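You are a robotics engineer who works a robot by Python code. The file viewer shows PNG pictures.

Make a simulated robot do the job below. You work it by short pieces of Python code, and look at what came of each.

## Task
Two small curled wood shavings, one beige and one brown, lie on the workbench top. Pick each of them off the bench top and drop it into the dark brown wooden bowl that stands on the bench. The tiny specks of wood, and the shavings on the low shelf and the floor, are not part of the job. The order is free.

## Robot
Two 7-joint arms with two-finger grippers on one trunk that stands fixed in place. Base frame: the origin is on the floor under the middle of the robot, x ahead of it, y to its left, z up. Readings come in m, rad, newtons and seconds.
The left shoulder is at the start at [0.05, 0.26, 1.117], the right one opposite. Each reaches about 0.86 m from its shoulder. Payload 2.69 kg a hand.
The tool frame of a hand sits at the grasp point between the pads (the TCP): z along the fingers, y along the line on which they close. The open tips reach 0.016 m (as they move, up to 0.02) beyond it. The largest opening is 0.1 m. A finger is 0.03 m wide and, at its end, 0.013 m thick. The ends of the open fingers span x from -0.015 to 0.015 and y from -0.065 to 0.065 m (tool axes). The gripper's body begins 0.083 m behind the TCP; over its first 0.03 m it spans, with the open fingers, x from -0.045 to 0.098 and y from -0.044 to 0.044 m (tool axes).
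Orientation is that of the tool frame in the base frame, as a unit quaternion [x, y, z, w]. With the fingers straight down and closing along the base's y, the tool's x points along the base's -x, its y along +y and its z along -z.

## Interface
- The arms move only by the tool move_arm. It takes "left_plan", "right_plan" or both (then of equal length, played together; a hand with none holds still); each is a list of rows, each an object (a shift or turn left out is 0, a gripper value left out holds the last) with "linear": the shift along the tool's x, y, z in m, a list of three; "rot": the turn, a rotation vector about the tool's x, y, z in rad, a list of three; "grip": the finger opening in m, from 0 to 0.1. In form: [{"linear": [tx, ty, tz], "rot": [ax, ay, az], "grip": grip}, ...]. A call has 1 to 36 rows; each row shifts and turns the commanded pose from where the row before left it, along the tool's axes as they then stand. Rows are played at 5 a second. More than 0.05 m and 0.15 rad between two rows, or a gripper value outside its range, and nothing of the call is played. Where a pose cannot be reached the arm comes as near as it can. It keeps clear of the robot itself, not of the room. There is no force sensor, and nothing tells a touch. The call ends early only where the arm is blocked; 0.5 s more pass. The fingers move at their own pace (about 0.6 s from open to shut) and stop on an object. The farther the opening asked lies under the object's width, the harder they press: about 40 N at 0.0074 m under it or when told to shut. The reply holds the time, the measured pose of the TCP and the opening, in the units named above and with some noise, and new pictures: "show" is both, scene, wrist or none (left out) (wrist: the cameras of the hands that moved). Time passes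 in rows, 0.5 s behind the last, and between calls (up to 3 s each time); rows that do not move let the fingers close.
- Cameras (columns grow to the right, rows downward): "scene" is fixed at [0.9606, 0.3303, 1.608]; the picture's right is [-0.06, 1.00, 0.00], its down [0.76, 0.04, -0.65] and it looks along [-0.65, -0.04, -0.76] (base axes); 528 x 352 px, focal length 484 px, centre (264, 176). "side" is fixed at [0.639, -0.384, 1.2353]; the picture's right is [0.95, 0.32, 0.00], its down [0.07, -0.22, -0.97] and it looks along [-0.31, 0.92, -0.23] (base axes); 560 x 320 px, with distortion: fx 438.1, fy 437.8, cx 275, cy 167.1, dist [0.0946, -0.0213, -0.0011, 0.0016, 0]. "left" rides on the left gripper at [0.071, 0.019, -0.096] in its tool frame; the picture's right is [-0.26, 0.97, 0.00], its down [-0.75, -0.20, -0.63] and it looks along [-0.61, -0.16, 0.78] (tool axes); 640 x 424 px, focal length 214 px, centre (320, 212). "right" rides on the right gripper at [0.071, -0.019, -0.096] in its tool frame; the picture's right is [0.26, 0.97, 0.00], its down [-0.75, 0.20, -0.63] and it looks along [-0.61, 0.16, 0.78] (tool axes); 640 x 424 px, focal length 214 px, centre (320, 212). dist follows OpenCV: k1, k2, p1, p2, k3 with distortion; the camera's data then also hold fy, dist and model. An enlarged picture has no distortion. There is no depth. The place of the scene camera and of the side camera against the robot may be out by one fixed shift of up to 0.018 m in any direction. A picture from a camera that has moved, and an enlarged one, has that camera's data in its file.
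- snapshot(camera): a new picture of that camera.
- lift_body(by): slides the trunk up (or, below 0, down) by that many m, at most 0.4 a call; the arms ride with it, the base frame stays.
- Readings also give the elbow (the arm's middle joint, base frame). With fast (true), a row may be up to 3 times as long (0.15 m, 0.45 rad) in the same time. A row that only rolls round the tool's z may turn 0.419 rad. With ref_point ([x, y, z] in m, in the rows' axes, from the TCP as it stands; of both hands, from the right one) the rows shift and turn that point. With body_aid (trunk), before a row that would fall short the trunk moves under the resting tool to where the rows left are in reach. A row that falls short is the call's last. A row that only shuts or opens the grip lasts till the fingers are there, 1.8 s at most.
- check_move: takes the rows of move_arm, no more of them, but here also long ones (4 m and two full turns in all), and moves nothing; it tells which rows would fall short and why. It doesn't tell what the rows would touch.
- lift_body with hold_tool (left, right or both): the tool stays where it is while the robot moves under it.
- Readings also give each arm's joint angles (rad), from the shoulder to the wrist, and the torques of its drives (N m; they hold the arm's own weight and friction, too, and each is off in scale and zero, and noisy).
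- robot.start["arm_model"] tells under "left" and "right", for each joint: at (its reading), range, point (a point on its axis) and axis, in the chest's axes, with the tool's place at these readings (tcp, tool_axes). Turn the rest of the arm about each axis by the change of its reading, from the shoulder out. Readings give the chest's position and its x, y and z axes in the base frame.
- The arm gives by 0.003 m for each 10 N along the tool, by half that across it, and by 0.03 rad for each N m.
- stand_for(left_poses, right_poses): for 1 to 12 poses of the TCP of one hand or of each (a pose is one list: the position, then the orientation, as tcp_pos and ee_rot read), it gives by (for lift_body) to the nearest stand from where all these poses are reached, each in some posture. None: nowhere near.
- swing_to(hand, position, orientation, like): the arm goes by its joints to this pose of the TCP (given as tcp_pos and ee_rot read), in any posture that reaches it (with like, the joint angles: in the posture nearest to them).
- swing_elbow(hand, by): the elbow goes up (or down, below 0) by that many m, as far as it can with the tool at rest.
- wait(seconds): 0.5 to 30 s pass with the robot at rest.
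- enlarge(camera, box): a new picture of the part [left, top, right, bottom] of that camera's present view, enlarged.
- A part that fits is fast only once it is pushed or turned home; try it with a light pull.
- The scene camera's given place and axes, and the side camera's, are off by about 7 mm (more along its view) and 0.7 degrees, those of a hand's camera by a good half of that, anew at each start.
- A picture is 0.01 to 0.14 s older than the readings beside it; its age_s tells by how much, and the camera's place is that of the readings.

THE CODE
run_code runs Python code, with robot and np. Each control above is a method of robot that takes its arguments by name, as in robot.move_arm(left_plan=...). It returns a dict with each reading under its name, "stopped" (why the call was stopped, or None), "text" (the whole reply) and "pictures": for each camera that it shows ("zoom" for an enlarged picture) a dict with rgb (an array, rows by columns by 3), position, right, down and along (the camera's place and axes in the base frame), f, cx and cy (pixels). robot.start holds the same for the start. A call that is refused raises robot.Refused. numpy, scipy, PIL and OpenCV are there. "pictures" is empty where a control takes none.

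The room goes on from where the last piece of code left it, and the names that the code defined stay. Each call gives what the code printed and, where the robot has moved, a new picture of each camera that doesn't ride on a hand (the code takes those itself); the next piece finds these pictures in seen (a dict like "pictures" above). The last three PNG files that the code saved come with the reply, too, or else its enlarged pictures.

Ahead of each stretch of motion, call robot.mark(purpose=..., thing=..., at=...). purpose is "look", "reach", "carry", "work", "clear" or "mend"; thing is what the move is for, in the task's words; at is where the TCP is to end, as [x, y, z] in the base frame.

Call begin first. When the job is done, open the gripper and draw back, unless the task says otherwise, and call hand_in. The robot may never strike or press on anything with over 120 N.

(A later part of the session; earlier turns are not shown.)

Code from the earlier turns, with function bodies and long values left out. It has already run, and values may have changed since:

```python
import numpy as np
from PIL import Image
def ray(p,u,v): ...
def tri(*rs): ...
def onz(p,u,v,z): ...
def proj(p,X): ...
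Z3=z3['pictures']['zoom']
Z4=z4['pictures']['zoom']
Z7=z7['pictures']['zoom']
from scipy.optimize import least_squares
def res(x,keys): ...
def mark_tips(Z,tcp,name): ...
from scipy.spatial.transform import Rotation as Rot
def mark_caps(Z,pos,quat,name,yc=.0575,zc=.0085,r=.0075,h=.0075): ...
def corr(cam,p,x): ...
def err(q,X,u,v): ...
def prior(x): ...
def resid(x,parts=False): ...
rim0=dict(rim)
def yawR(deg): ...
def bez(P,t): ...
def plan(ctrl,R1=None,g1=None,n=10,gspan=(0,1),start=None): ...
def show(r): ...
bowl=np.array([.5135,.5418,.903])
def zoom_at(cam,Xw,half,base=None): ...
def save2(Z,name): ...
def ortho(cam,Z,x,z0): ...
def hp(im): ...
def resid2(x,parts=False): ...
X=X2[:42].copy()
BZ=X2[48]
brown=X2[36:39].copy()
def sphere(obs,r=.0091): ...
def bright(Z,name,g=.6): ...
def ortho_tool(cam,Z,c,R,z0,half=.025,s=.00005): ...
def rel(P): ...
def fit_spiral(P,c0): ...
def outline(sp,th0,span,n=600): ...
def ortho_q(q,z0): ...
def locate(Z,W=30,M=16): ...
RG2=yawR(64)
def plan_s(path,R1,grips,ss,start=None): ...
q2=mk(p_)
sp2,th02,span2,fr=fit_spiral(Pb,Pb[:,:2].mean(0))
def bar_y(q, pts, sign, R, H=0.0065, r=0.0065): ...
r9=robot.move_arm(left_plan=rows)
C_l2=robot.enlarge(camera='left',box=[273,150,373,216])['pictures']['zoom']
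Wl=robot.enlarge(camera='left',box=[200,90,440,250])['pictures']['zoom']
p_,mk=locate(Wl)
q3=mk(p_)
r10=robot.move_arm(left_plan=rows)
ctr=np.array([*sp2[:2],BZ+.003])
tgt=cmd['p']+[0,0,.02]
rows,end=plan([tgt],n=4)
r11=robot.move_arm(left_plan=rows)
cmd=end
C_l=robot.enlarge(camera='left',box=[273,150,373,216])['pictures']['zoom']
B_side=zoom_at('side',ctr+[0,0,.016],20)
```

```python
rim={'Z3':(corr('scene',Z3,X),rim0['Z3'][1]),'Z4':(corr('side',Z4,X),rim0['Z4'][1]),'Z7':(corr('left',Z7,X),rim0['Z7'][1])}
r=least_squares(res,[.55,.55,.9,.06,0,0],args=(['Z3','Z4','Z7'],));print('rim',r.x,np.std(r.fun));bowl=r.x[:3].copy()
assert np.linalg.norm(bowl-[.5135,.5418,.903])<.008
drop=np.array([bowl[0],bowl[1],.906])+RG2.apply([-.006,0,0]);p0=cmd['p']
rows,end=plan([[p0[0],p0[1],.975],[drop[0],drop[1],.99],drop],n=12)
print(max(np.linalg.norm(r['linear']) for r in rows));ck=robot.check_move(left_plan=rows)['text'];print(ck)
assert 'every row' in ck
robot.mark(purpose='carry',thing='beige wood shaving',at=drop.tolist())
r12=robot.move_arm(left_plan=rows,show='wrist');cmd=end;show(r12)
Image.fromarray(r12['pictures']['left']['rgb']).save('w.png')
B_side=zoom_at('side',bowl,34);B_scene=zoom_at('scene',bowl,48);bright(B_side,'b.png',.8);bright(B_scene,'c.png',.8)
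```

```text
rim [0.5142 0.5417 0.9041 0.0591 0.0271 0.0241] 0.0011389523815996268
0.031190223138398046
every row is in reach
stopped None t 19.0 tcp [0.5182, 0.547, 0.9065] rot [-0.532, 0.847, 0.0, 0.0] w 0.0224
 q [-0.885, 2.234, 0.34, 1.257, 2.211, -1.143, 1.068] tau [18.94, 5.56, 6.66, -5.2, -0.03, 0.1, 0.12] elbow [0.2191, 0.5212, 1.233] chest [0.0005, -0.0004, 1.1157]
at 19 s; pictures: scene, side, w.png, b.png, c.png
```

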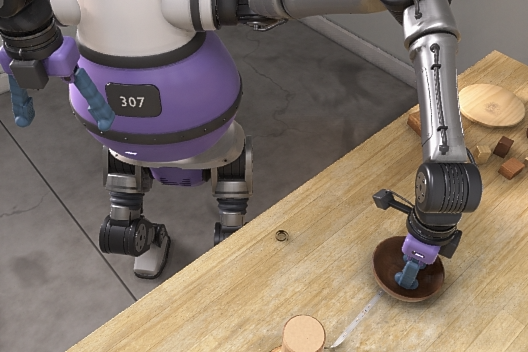

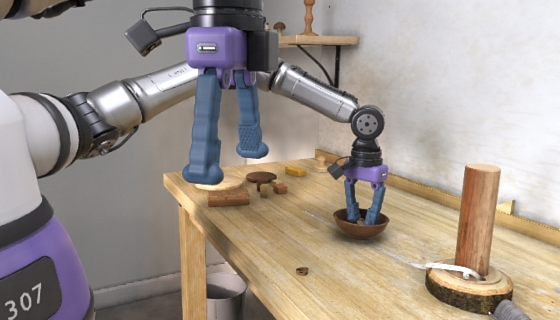

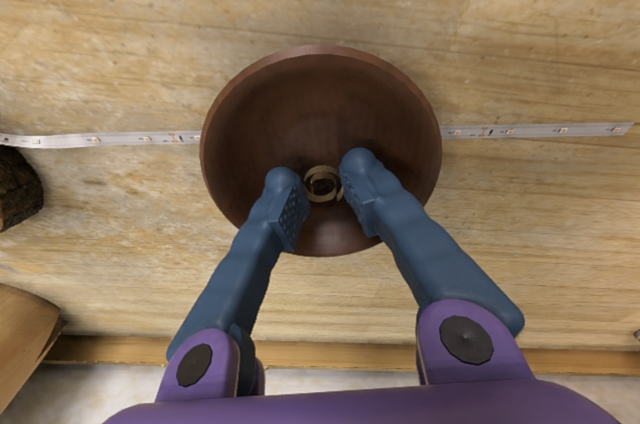

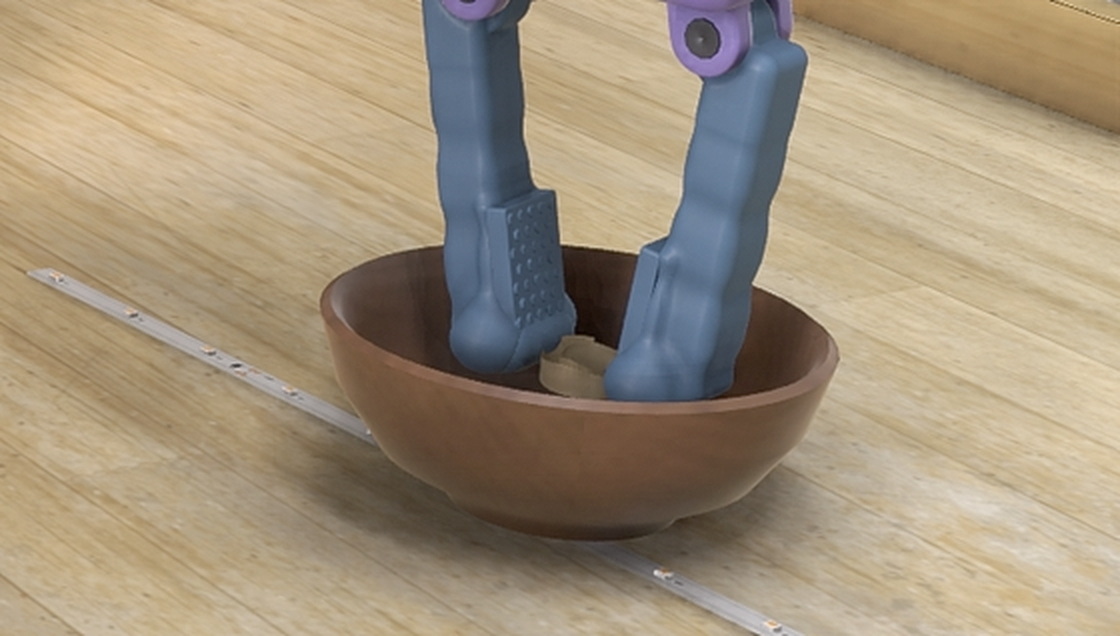

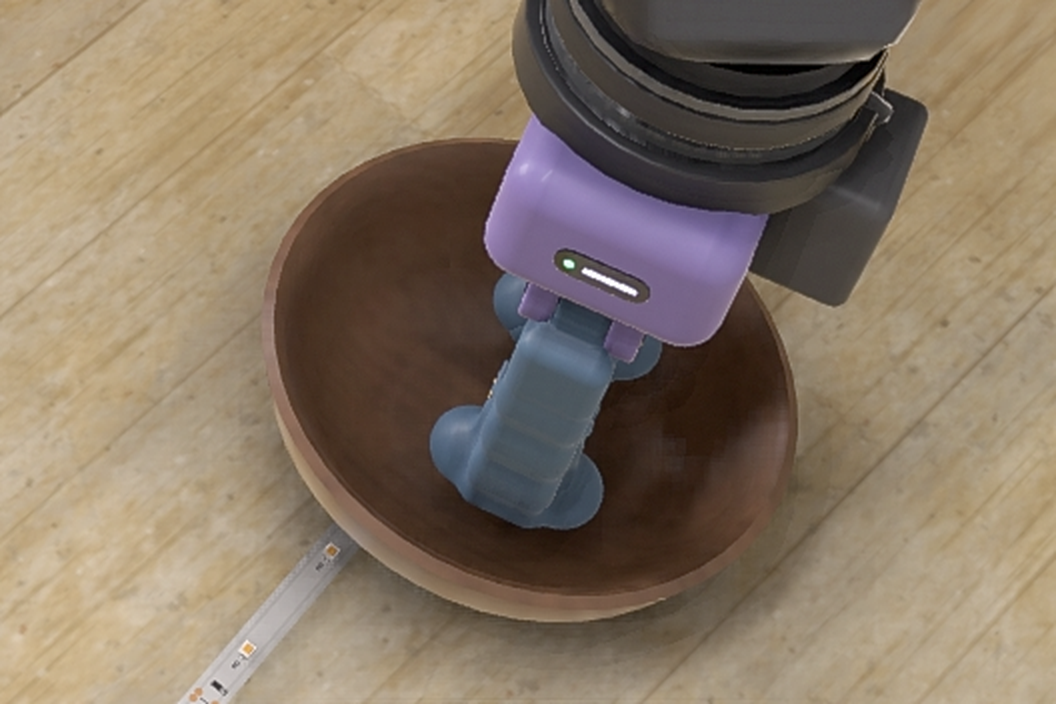

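```python
F_sc=zoom_at('scene',brown,10);F_s=zoom_at('side',brown,9);bright(F_sc,'a.png',.8);bright(F_s,'b.png',.8)
q=dict(corr('left',Wl,X));q.update({k:q3[k] for k in('position','right','down','along')});Wq=q
im=Image.fromarray((255*(Wl['rgb']/255.)**.7).astype('u1')).crop((0,0,200,170)).resize((1000,850),Image.LANCZOS);im.save('c.png')
```

```text
at 19 s; pictures: a.png, b.png, c.png
```

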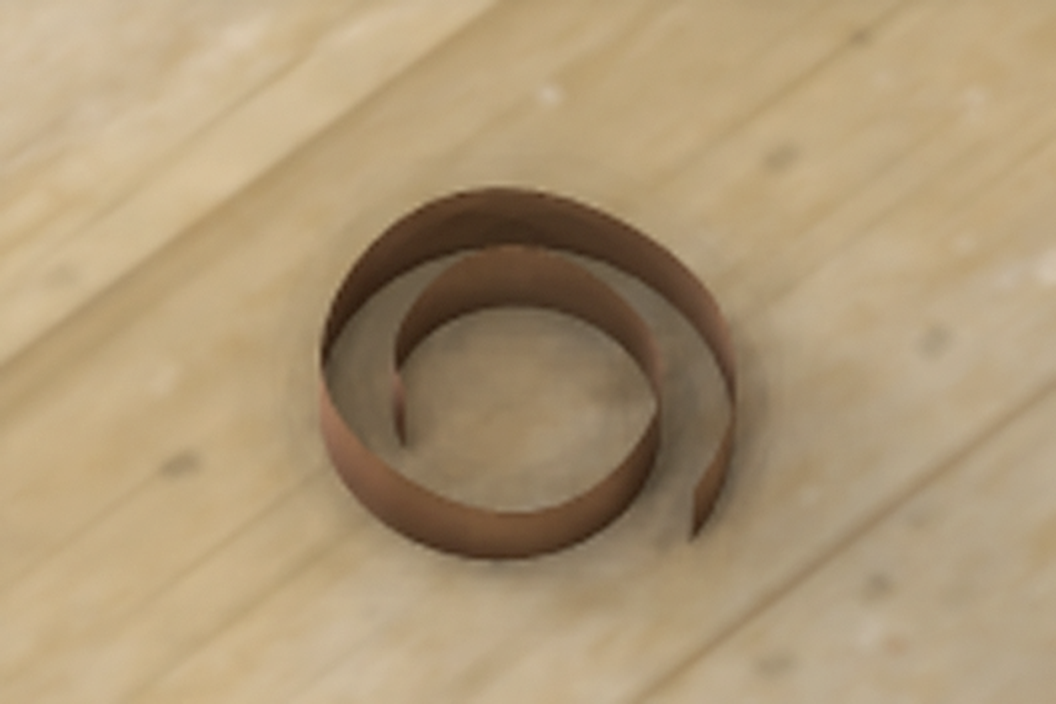

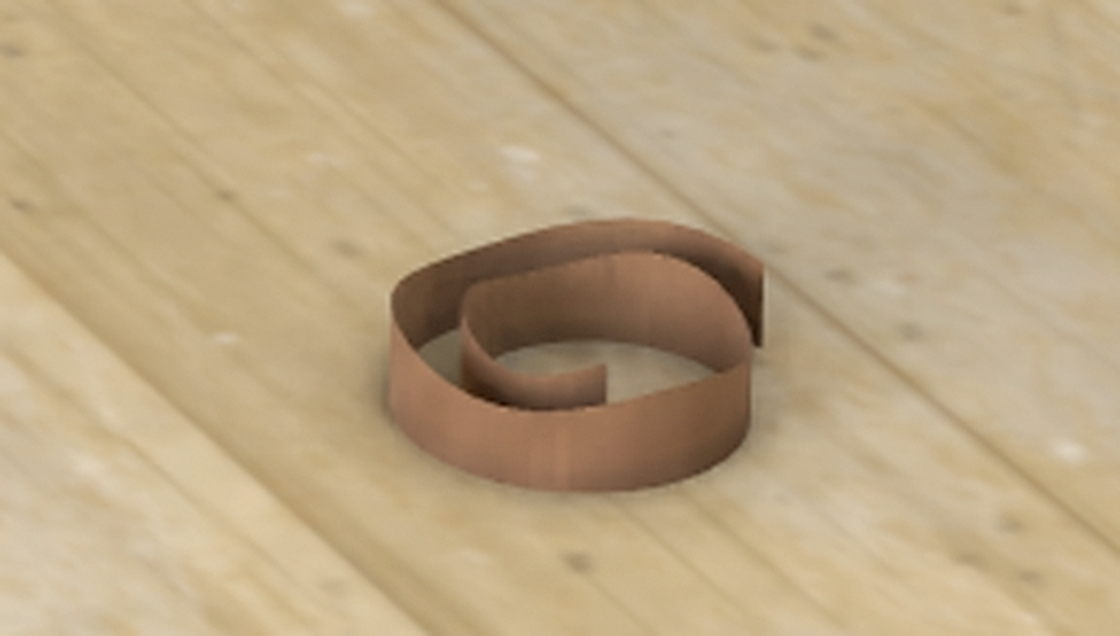

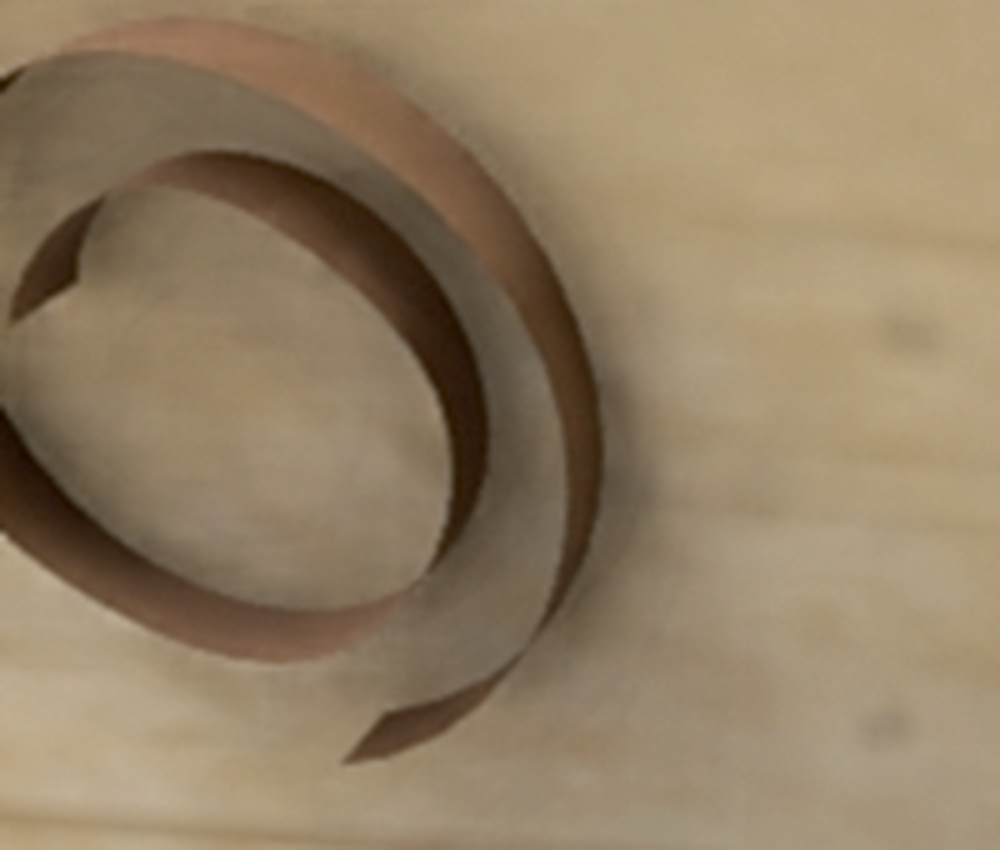

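```python
qsc=corr('scene',F_sc,X);qsd=corr('side',F_s,X)
botb=[(691,542),(722,490),(733,430),(715,365),(670,305),(600,262),(520,245),(430,258),(365,298),(327,360),(323,420),(345,480),(410,537),(500,560),(580,543),(640,490),(660,430),(645,378),(600,331),(520,306),(450,320),(405,365),(396,410),(404,448)]
Pb=np.array([onz(qsc,u/2,v/2,BZ) for u,v in botb]);spb,thb,spanb,fr=fit_spiral(Pb,Pb[:,:2].mean(0));print(spb,np.degrees(thb),np.degrees(spanb),np.round(fr,1))
tb,Ob=outline(spb,thb,spanb)
for a in range(20,200,10):
    n=np.array([np.cos(np.radians(a)),np.sin(np.radians(a))]);s=Ob@n
    print(a,round((s.max()-s.min())*1e3,2),int(np.degrees(tb[s.argmax()])),int(np.degrees(tb[s.argmin()])))
def heights(q,top,O,t,sc=2,lim=(0,370)):
    k=(np.degrees(t)>=lim[0])&(np.degrees(t)<=lim[1]);O=O[k];t=t[k];out=[]
    for u,v in top:
        o,d=ray(q,u/sc,v/sc);hs=np.linspace(.003,.009,121);Pq=o+np.outer((BZ+hs-o[2])/d[2],d)
        D=np.linalg.norm(Pq[:,None,:2]-O[None],axis=-1);i,j=np.unravel_index(D.argmin(),D.shape);out.append((int(np.degrees(t[j])),round(float(hs[i])*1e3,1)))
    return out
print('scene',heights(qsc,[(695,490),(720,320),(680,268),(620,225),(560,196),(505,186),(440,200),(380,238),(345,285),(345,425),(400,473),(460,505),(510,513),(570,503),(620,463)],Ob,tb))
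print('side',heights(qsd,[(763,266),(720,240),(680,226),(630,219),(570,224),(520,235),(470,251),(420,270),(410,345),(450,383),(500,406),(550,412),(600,407),(660,392),(720,373)],Ob,tb))
print('side bottom',[np.round((np.min(np.linalg.norm(Ob-onz(qsd,u/2,v/2,BZ)[:2],axis=1)))*1e3,1) for u,v in [(762,348),(420,445),(500,482),(590,492),(680,476),(735,445)]])
```

```text
[ 0.4408  0.3294  0.0134 -0.0007] 53.95247180502355 600.032339980919 [ 0.1  0.   0.  -0.2 -0.2 -0.1  0.1  0.2  0.2  0.  -0.2 -0.1 -0.   0.1
  0.1 -0.   0.1 -0.  -0.   0.   0.1 -0.1 -0.2  0.1]
20 22.85 0 142
30 23.87 0 152
40 24.51 0 162
50 24.76 0 172
60 24.61 3 182
70 24.38 13 192
80 24.14 23 202
90 23.9 33 212
100 23.67 43 222
110 23.43 53 232
120 23.2 63 242
130 22.96 73 252
140 22.72 83 262
150 22.49 93 272
160 22.25 103 282
170 22.01 113 292
180 21.78 123 302
190 21.54 133 312
scene [(1, 4.9), (56, 4.5), (76, 4.2), (97, 4.3), (115, 5.3), (130, 6.0), (149, 5.9), (169, 5.2), (186, 4.2), (244, 5.5), (270, 5.9), (292, 5.0), (308, 4.6), (329, 4.5), (351, 5.5)]
side [(1, 5.2), (355, 8.5), (27, 6.0), (41, 6.0), (57, 5.5), (71, 5.1), (86, 4.8), (108, 5.2), (163, 5.8), (184, 5.1), (202, 4.8), (218, 4.9), (234, 5.4), (253, 6.0), (279, 5.9)]
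side bottom [np.float64(0.1), np.float64(0.1), np.float64(0.2), np.float64(0.0), np.float64(0.4), np.float64(0.3)]
at 19 s; pictures: none, as the robot has not moved
```

```python
RG3=yawR(21);n=RG3.apply([0,1,0])[:2];s=Ob@n;gb=(Ob[s.argmax()]+Ob[s.argmin()])/2;print('grasp centre',gb,s.max()-s.min())
g2=np.array([gb[0]-.0003,gb[1]+.0003,.8790]);p0=cmd['p']
st={'p':p0,'R':RG2,'g':.036}
rows,end=plan([[p0[0],p0[1],1.03],[g2[0],g2[1],.99],[g2[0],g2[1],.93],g2+[0,0,.006]],RG3,.036,n=14,start=st)
rows2,end=plan([g2],None,.030,n=2,gspan=(.5,1),start=end);rows+=rows2
pp=p0.copy();R_=RG2
for r in rows:
    pp=pp+R_.apply(r['linear']);R_=R_*Rot.from_rotvec(r['rot']);print(np.round(pp,4),round(np.linalg.norm(pp[:2]-bowl[:2]),3),r['grip'])
ck=robot.check_move(left_plan=rows)['text'];print(ck);assert 'every row' in ck
robot.mark(purpose='clear',thing='beige wood shaving',at=p0.tolist())
r13=robot.move_arm(left_plan=[{'grip':.036}]);show(r13);cmd=st
C_l=robot.enlarge(camera='left',box=[243,110,403,216])['pictures']['zoom'];bright(C_l,'a.png')
```

```text
grasp centre [0.4404 0.3304] 0.023408165620992433
[0.5168 0.547  0.9101] 0.006 0.036
[0.5163 0.5456 0.9219] 0.004 0.036
[0.5141 0.5394 0.94  ] 0.002 0.036
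[0.5087 0.524  0.9596] 0.018 0.036
[0.4997 0.4988 0.9743] 0.045 0.036
[0.4886 0.4673 0.9814] 0.079 0.036
[0.4765 0.4334 0.981 ] 0.115 0.036
[0.4647 0.4002 0.9738] 0.15 0.036
[0.4542 0.3706 0.9603] 0.181 0.036
[0.4462 0.3479 0.9414] 0.205 0.036
[0.4417 0.3352 0.9198] 0.219 0.036
[0.4403 0.3312 0.901 ] 0.223 0.036
[0.4401 0.3307 0.8891] 0.224 0.036
[0.4401 0.3307 0.885 ] 0.224 0.036
[0.4401 0.3307 0.882 ] 0.224 0.036
[0.4401 0.3307 0.879 ] 0.224 0.03
every row is in reach
stopped None t 19.6 tcp [0.5182, 0.5469, 0.9069] rot [-0.532, 0.847, 0.001, 0.001] w 0.0354
 q [-0.885, 2.234, 0.34, 1.257, 2.211, -1.143, 1.068] tau [18.08, 6.05, 6.73, -5.61, 0.07, -0.02, 0.09] elbow [0.2191, 0.5212, 1.233] chest [0.0004, -0.0005, 1.1157]
at 20 s; pictures: scene, side, a.png
```

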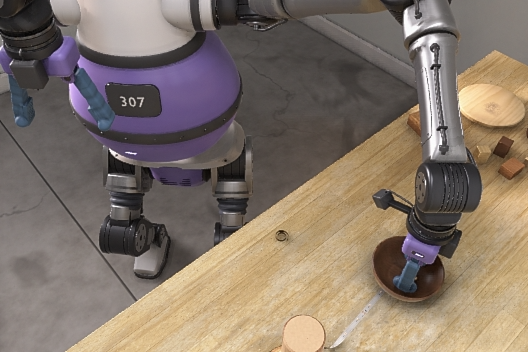

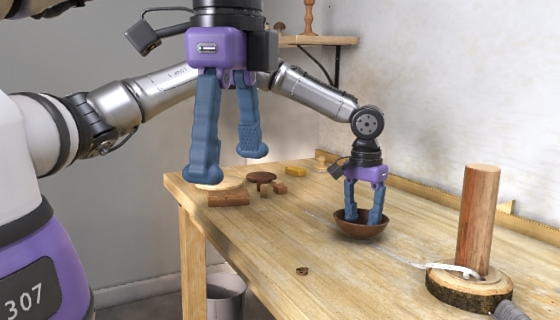

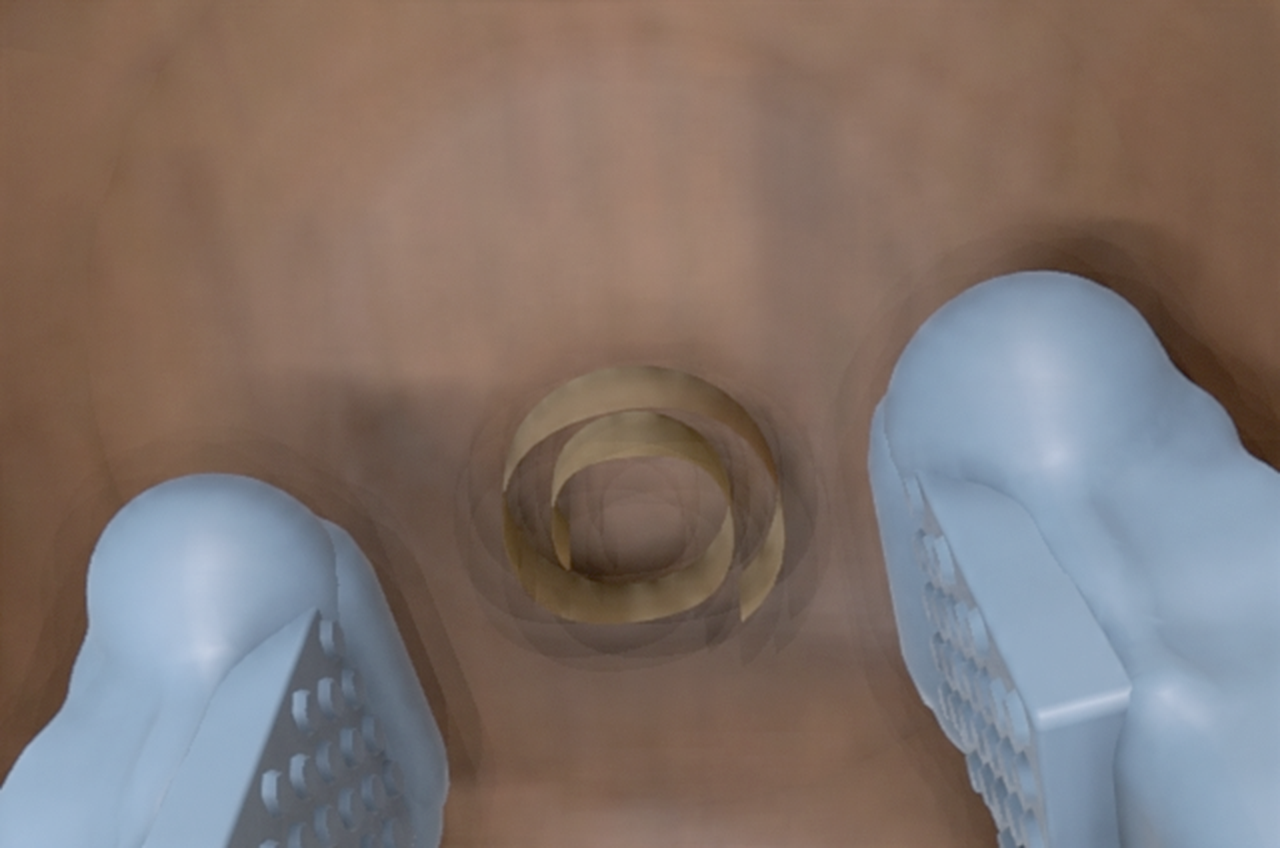

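```python
robot.mark(purpose='reach',thing='brown wood shaving',at=g2.tolist())
r14=robot.move_arm(left_plan=rows);cmd=end;show(r14)
ctr=np.array([*gb,BZ+.003])
C_l=robot.enlarge(camera='left',box=[273,150,373,216])['pictures']['zoom']
Wl=robot.enlarge(camera='left',box=[200,90,440,250])['pictures']['zoom']
B_side=zoom_at('side',ctr+[0,0,.005],26);B_scene=zoom_at('scene',ctr+[0,0,.008],29)
bright(C_l,'a.png');bright(B_side,'b.png',.8);bright(B_scene,'c.png',.8)
```

```text
stopped None t 23.4 tcp [0.4397, 0.3315, 0.8797] rot [-0.184, 0.983, 0.0, 0.001] w 0.0293
 q [-0.789, 2.358, 0.405, 1.951, 1.95, -0.915, 1.087] tau [15.81, 3.29, 6.51, -3.26, 0.09, -0.03, 0.0] elbow [0.2327, 0.4866, 1.2751] chest [0.0006, 0.0005, 1.1169]
at 23 s; pictures: scene, side, a.png, b.png, c.png
```

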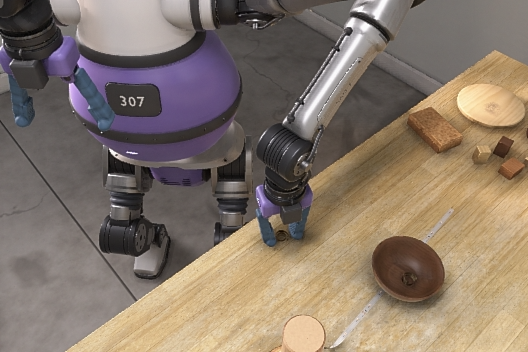

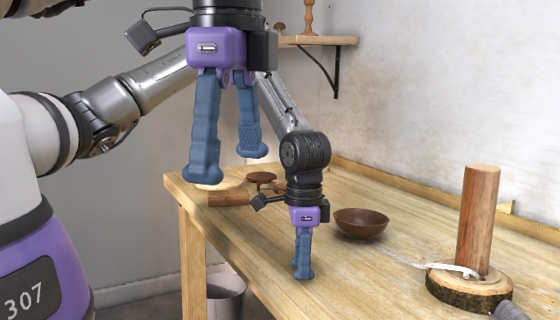

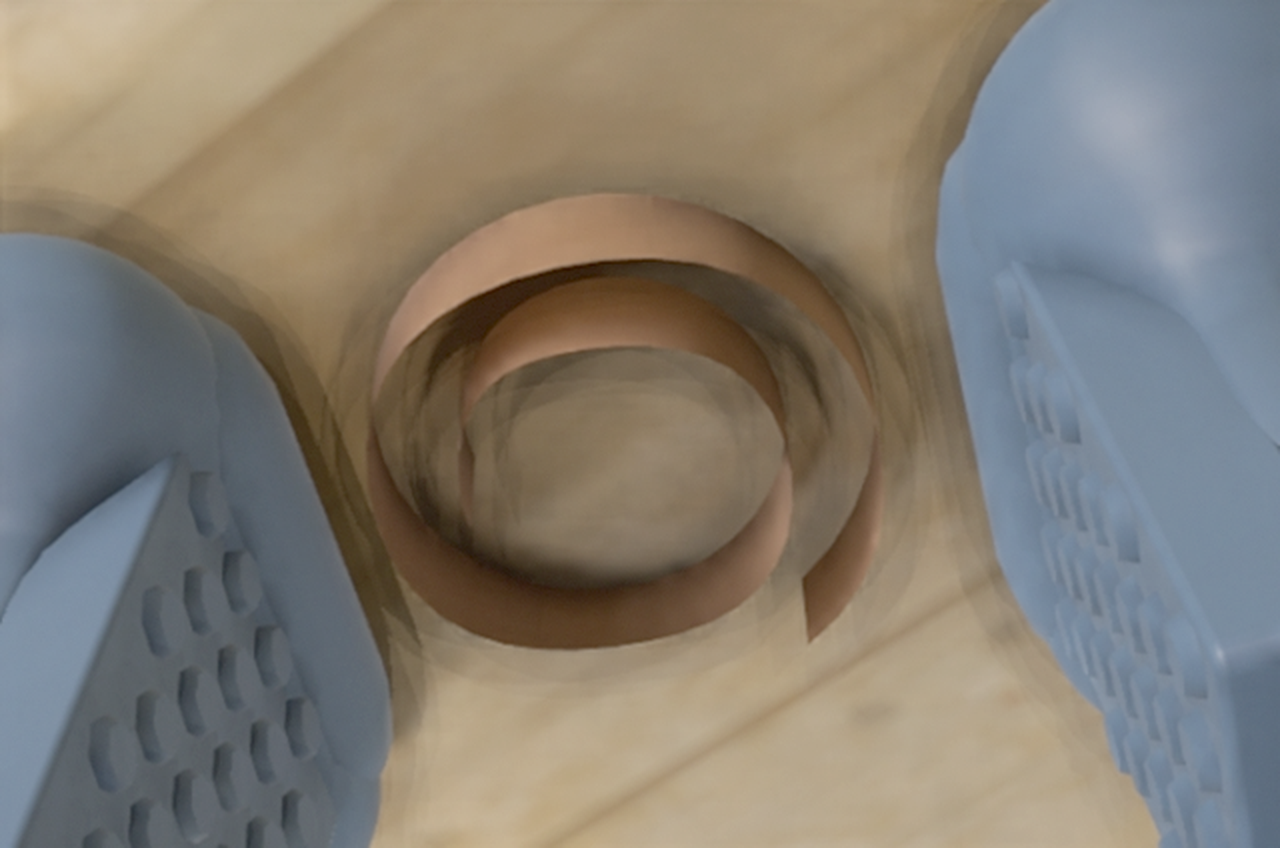

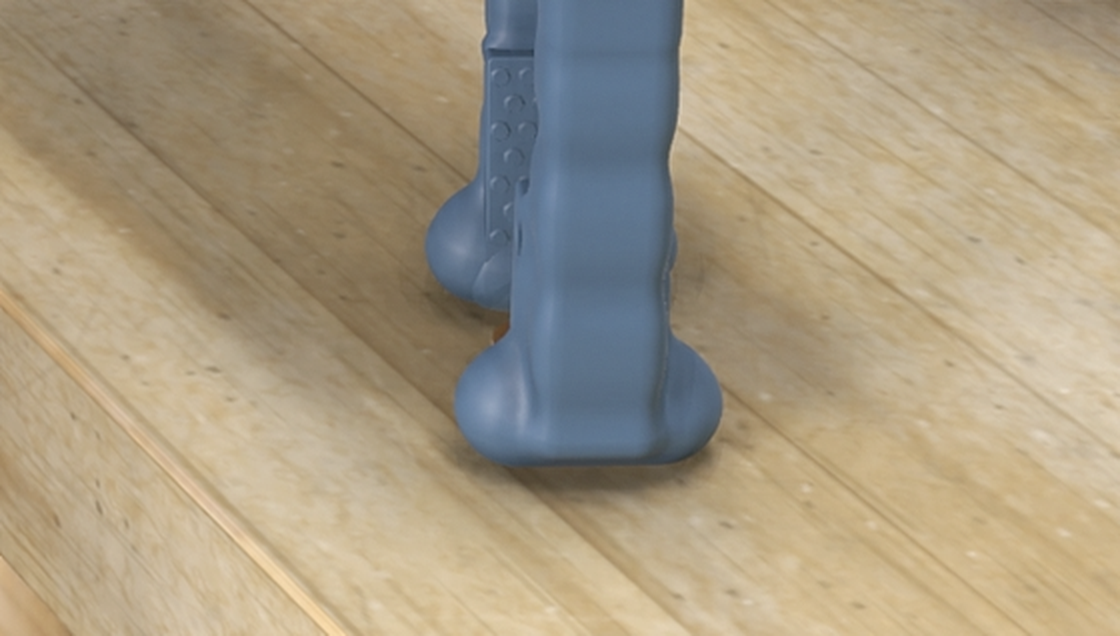

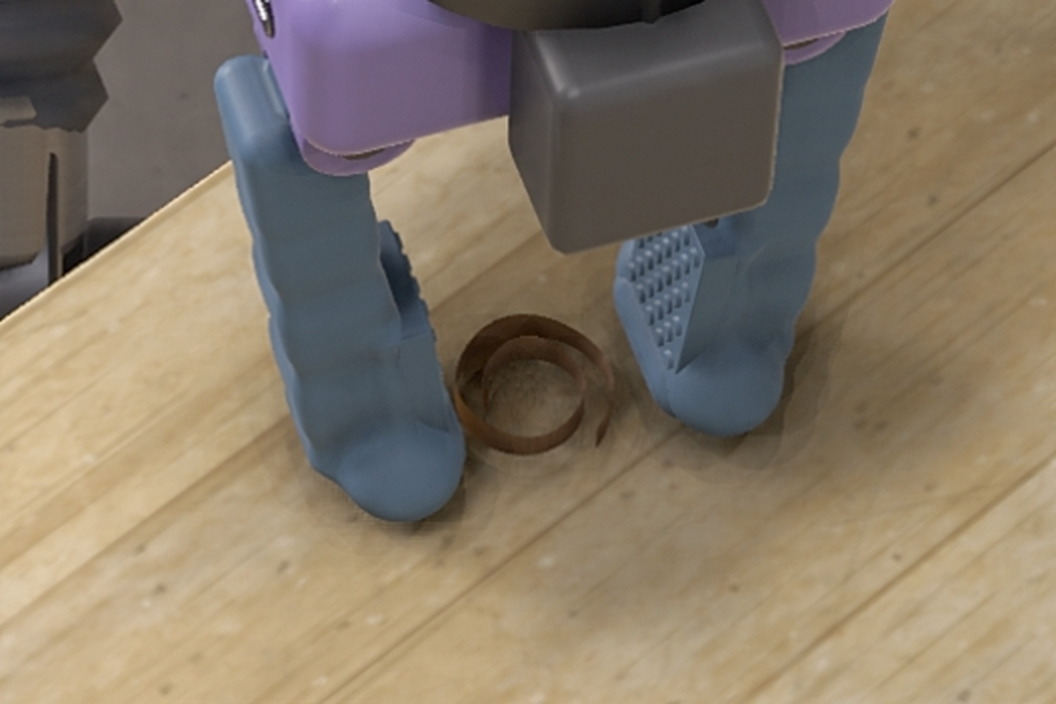

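```python
p_,mk=locate(Wl);q4=mk(p_);ql4=corr('left',C_l,X);ql4.update({k:q4[k] for k in('position','right','down','along')})
print('camera z now',q4['position'][2],'at bench contact (opening 25.8)',q2['position'][2])
bot3=[(804,579),(845,525),(870,455),(865,375),(820,288),(730,220),(615,193),(520,209),(430,268),(385,340),(378,440),(420,512),(490,567),(590,590),(680,572),(750,522),(783,450),(765,360),(700,297),(620,277),(540,294),(485,345),(466,430),(472,460)]
Pb=np.array([onz(ql4,u/2,v/2,BZ) for u,v in bot3]);sp3,th3,span3,fr=fit_spiral(Pb,Pb[:,:2].mean(0));print(sp3,np.degrees(th3),np.round(fr,1))
t3,O3=outline(sp3,th3,span3);n=RG3.apply([0,1,0])[:2];s=O3@n;print('ring width',s.max()-s.min())
print(heights(ql4,[(809,643),(850,600),(875,550),(840,345),(780,293),(700,265),(620,260),(520,277),(440,316),(400,565),(450,622),(520,645),(600,648),(700,628),(765,580)],O3,t3))
a=sphere([('side',B_side,[(722,405),(706,445),(668,463),(705,356)]),('scene',B_scene,[(465,456),(445,503),(403,521),(360,505)])]);print(a,'bulb clearance',a[0][2]-.0091-BZ)
dz=q4['position'][2]-q2['position'][2]-.0003
ym=bar_y(ql4,[(282,405),(325,520),(368,635)],-1,RG3,H=.0065+dz);yp=bar_y(ql4,[(943,290),(968,420),(994,545)],1,RG3,H=.0065+dz);print(ym,yp,'gap',yp.mean()-ym.mean(),'free -y',s.min()-ym.mean(),'free +y',yp.mean()-s.max())
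```

```text
locate 61 [-0.0003 -0.0004  0.0001 -0.0004  0.0002  0.0001] 0.0780942057512779 mm
camera z now 0.9712456933090087 at bench contact (opening 25.8) 0.971459327488527
[ 0.4409  0.3294  0.0134 -0.0007] 54.5020327830486 [ 0.2  0.1  0.  -0.1 -0.2 -0.1  0.1  0.1  0.  -0.   0.  -0.2 -0.1 -0.
  0.   0.1 -0.  -0.1  0.   0.1  0.  -0.2 -0.1  0.2]
ring width 0.02337618870618749
[(0, 5.5), (15, 6.1), (29, 6.4), (73, 3.9), (92, 4.5), (111, 5.3), (128, 6.0), (150, 6.0), (171, 5.4), (246, 5.5), (266, 6.2), (288, 5.3), (311, 4.9), (342, 5.4), (369, 6.0)]
(array([0.4582, 0.3116, 0.8679]), np.float64(0.13815686916521133)) bulb clearance -0.0006428530749859052
[0.1365 0.1365 0.1365] [0.1665 0.1664 0.1665] gap 0.029983874103264335 free -y 0.002423945501759478 free +y 0.004183739895317368
at 23 s; pictures: none, as the robot has not moved
```

```python
rows=[{'linear':[0,-.0009,.0004],'grip':.0260},{'linear':[0,0,.0002]},{'linear':[0,0,.0004],'grip':.0222},{'grip':.0222}]
tgt=cmd['p']+RG3.apply([0,-.0009,.001])
robot.mark(purpose='reach',thing='brown wood shaving',at=tgt.tolist())
r15=robot.move_arm(left_plan=rows);cmd={'p':tgt,'R':RG3,'g':.0222};show(r15)
C_l=robot.enlarge(camera='left',box=[273,150,373,216])['pictures']['zoom']
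B_scene=zoom_at('scene',ctr+[0,0,.004],20)
bright(C_l,'a.png');bright(B_scene,'c.png',.8)
```

```text
stopped None t 24.6 tcp [0.4424, 0.3309, 0.8792] rot [-0.184, 0.983, 0.001, 0.001] w 0.0226
 q [-0.796, 2.365, 0.41, 1.946, 1.953, -0.915, 1.089] tau [15.8, 3.88, 7.08, -3.72, 0.04, 0.22, 0.01] elbow [0.2353, 0.4859, 1.272] chest [0.0004, 0.0005, 1.1169]
at 25 s; pictures: scene, side, a.png, c.png
```

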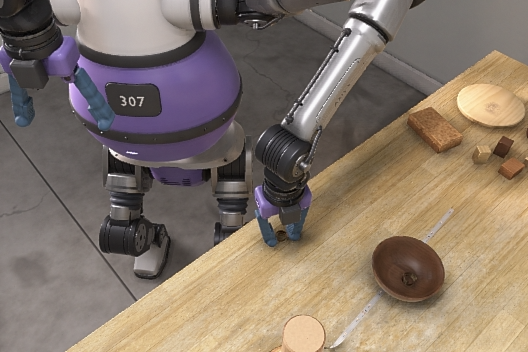

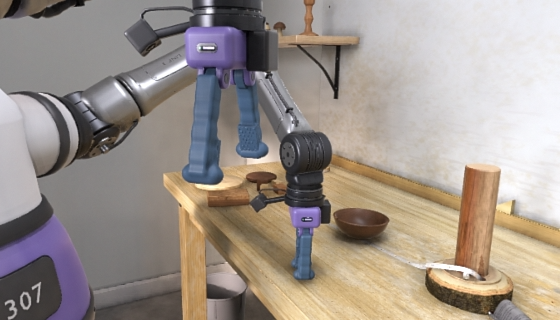

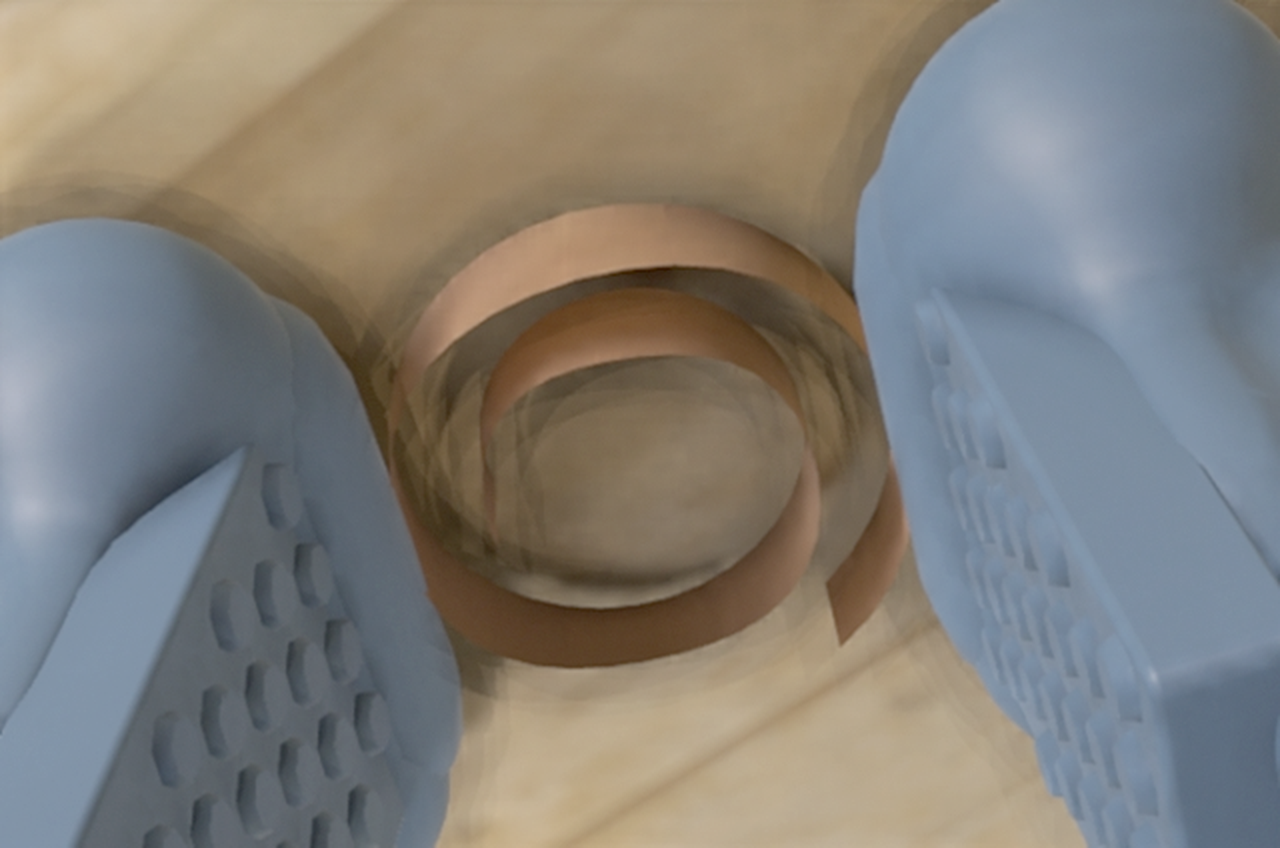

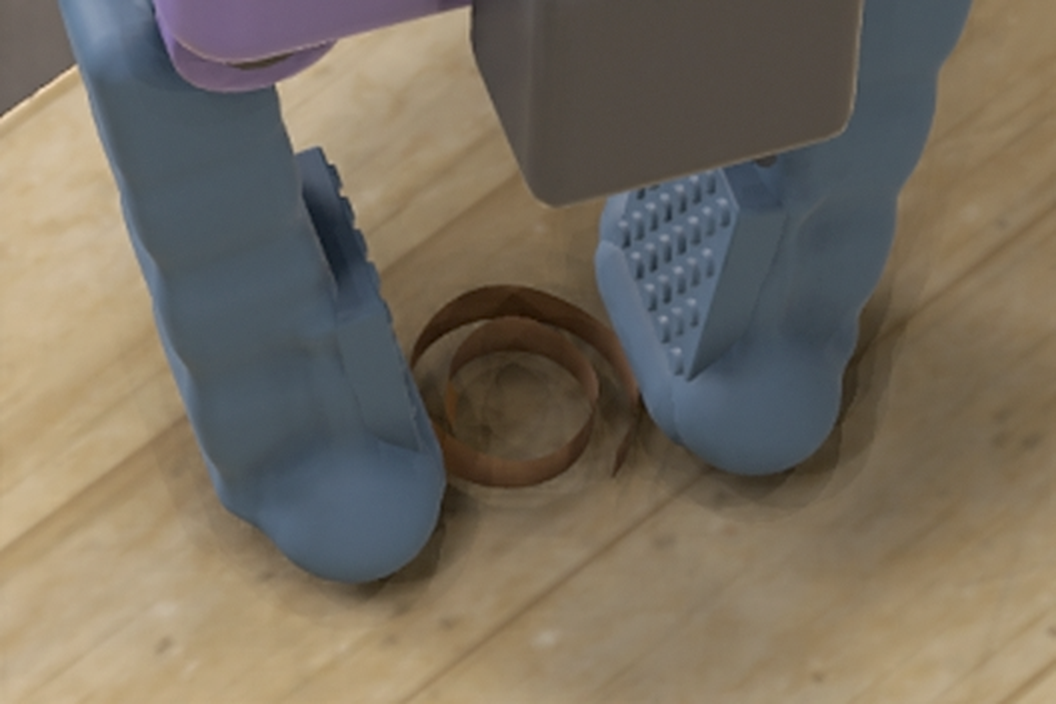

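```python
tgt=cmd['p']+[0,0,.02]
rows,end=plan([tgt],n=4)
robot.mark(purpose='carry',thing='brown wood shaving',at=[float(bowl[0]),float(bowl[1]),.906])
r16=robot.move_arm(left_plan=rows);cmd=end;show(r16)
C_l=robot.enlarge(camera='left',box=[273,150,373,216])['pictures']['zoom']
B_scene=zoom_at('scene',ctr+[0,0,.018],22);B_b=zoom_at('scene',bowl,42)
bright(C_l,'a.png');bright(B_scene,'b.png',.8);bright(B_b,'c.png',.7)
```

```text
stopped None t 25.8 tcp [0.4417, 0.3301, 0.8988] rot [-0.184, 0.983, 0.0, 0.002] w 0.0226
 q [-0.745, 2.353, 0.417, 1.955, 1.979, -0.96, 1.075] tau [15.94, 3.58, 7.24, -3.56, 0.17, -0.07, 0.02] elbow [0.2253, 0.4871, 1.2807] chest [0.0007, 0.0006, 1.1168]
at 26 s; pictures: scene, side, a.png, b.png, c.png
```

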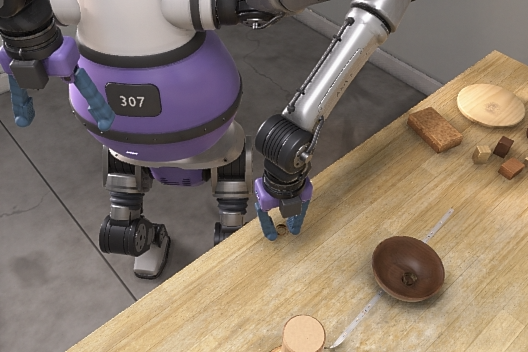

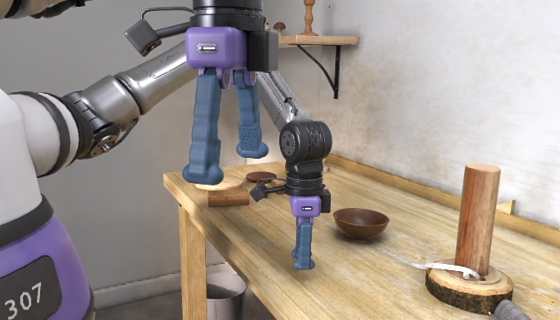

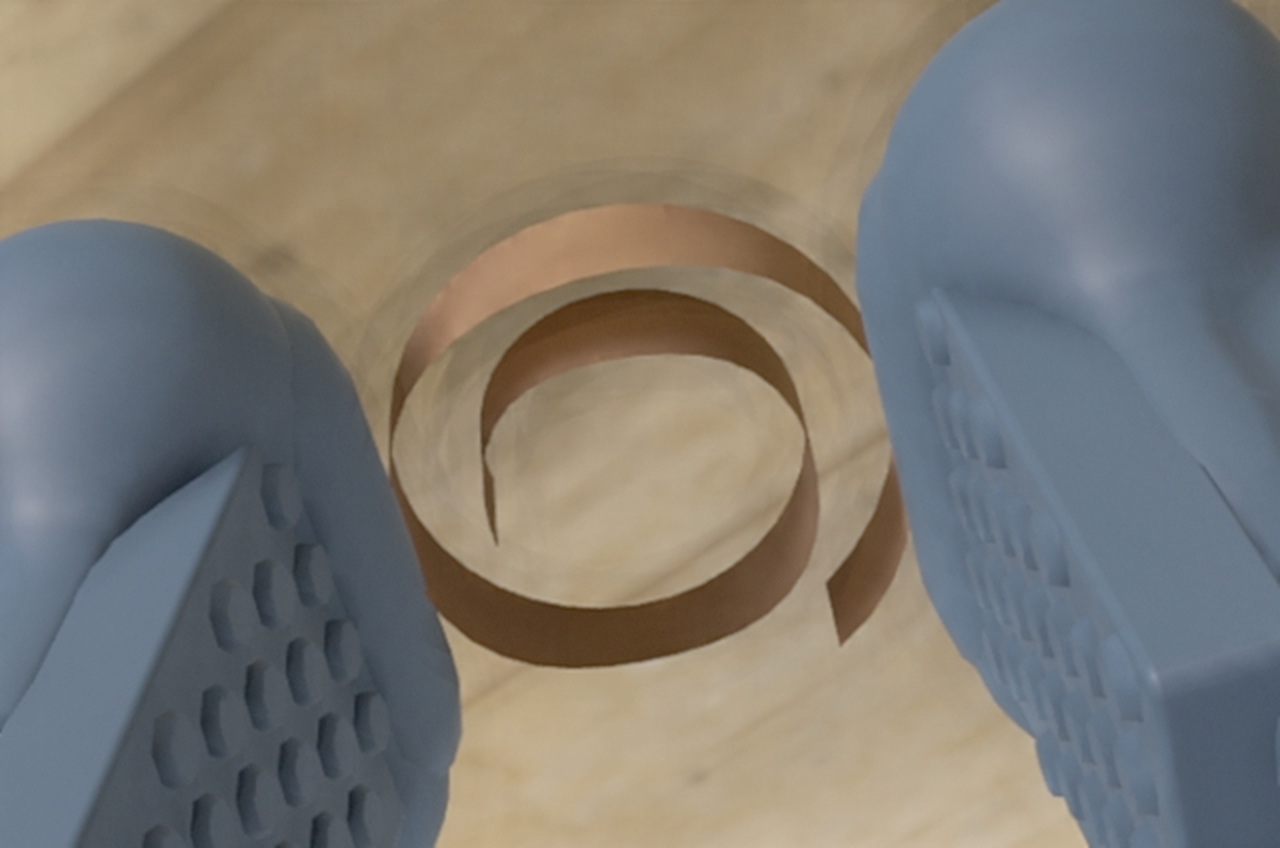

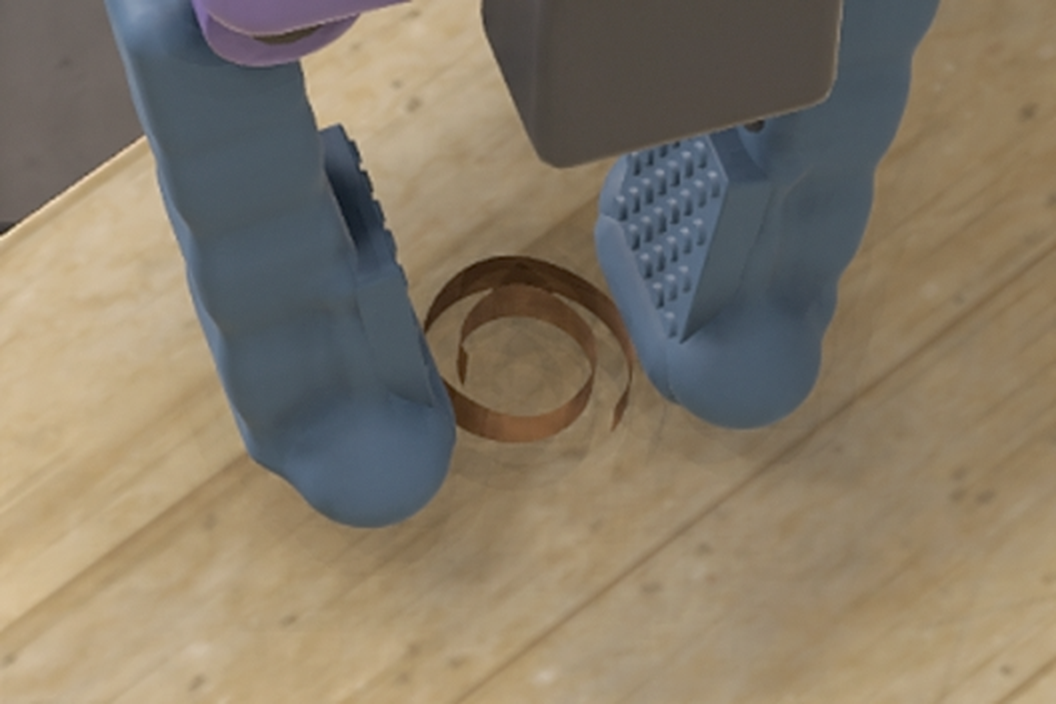

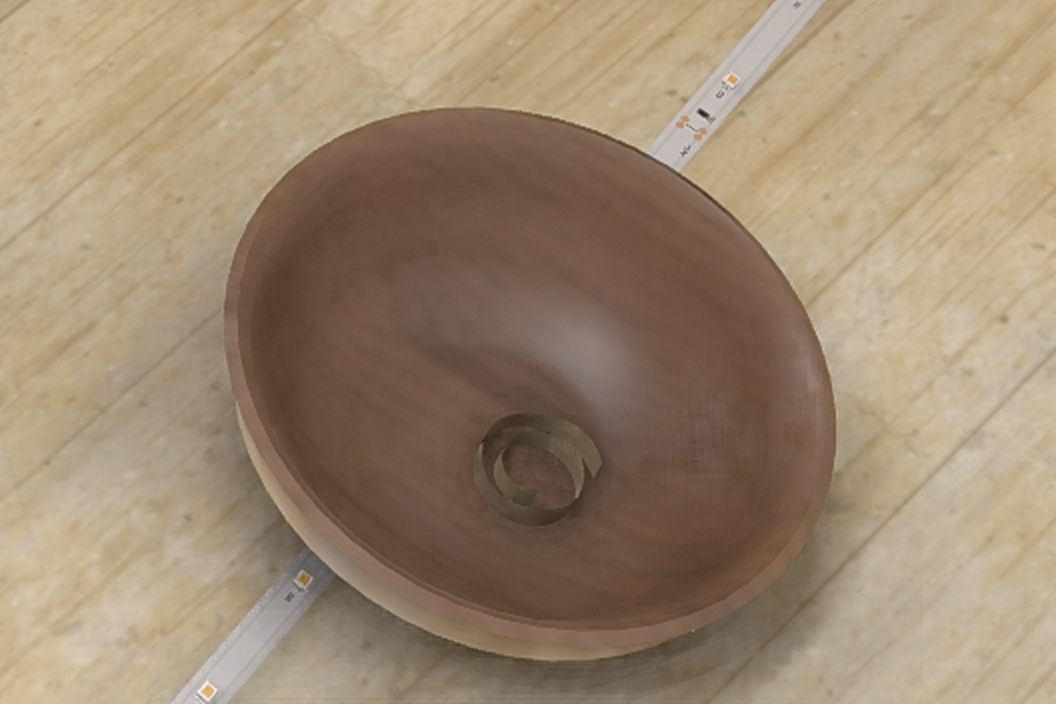

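```python
drop=np.array([bowl[0],bowl[1],.910])+RG3.apply([.015,0,0]);p0=cmd['p']
rows,end=plan([[p0[0],p0[1],.975],[drop[0],drop[1],1.0],drop],n=13)
pp=p0.copy()
for r in rows:
    pp=pp+RG3.apply(r['linear']);print(np.round(pp,3),round(np.linalg.norm(pp[:2]-bowl[:2]),3),end=' | ')
ck=robot.check_move(left_plan=rows)['text'];print(ck);assert 'every row' in ck
robot.mark(purpose='carry',thing='brown wood shaving',at=drop.tolist())
r17=robot.move_arm(left_plan=rows,show='wrist');cmd=end;show(r17)
C_l=robot.enlarge(camera='left',box=[190,60,460,260])['pictures']['zoom'];bright(C_l,'a.png',.7)
B_side=zoom_at('side',bowl,34);B_scene=zoom_at('scene',bowl,48);bright(B_side,'b.png',.8);bright(B_scene,'c.png',.8)
```

```text
[0.44  0.33  0.902] 0.224 | [0.441 0.333 0.913] 0.221 | [0.444 0.343 0.929] 0.211 | [0.449 0.361 0.944] 0.192 | [0.457 0.387 0.957] 0.165 | [0.466 0.417 0.964] 0.134 | [0.475 0.448 0.967] 0.101 | [0.484 0.479 0.965] 0.07 | [0.491 0.506 0.956] 0.043 | [0.497 0.525 0.942] 0.024 | [0.5   0.534 0.925] 0.017 | [0.5   0.536 0.914] 0.015 | [0.5   0.536 0.91 ] 0.015 | every row is in reach
stopped None t 28.7 tcp [0.4984, 0.5356, 0.9099] rot [-0.184, 0.983, 0.0, 0.001] w 0.0226
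 q [-0.829, 2.138, 0.401, 1.381, 2.07, -1.18, 0.421] tau [17.4, 6.09, 7.58, -4.18, -0.02, 0.05, 0.08] elbow [0.1993, 0.5341, 1.2274] chest [0.0007, 0.0006, 1.1168]
at 29 s; pictures: scene, side, a.png, b.png, c.png
```

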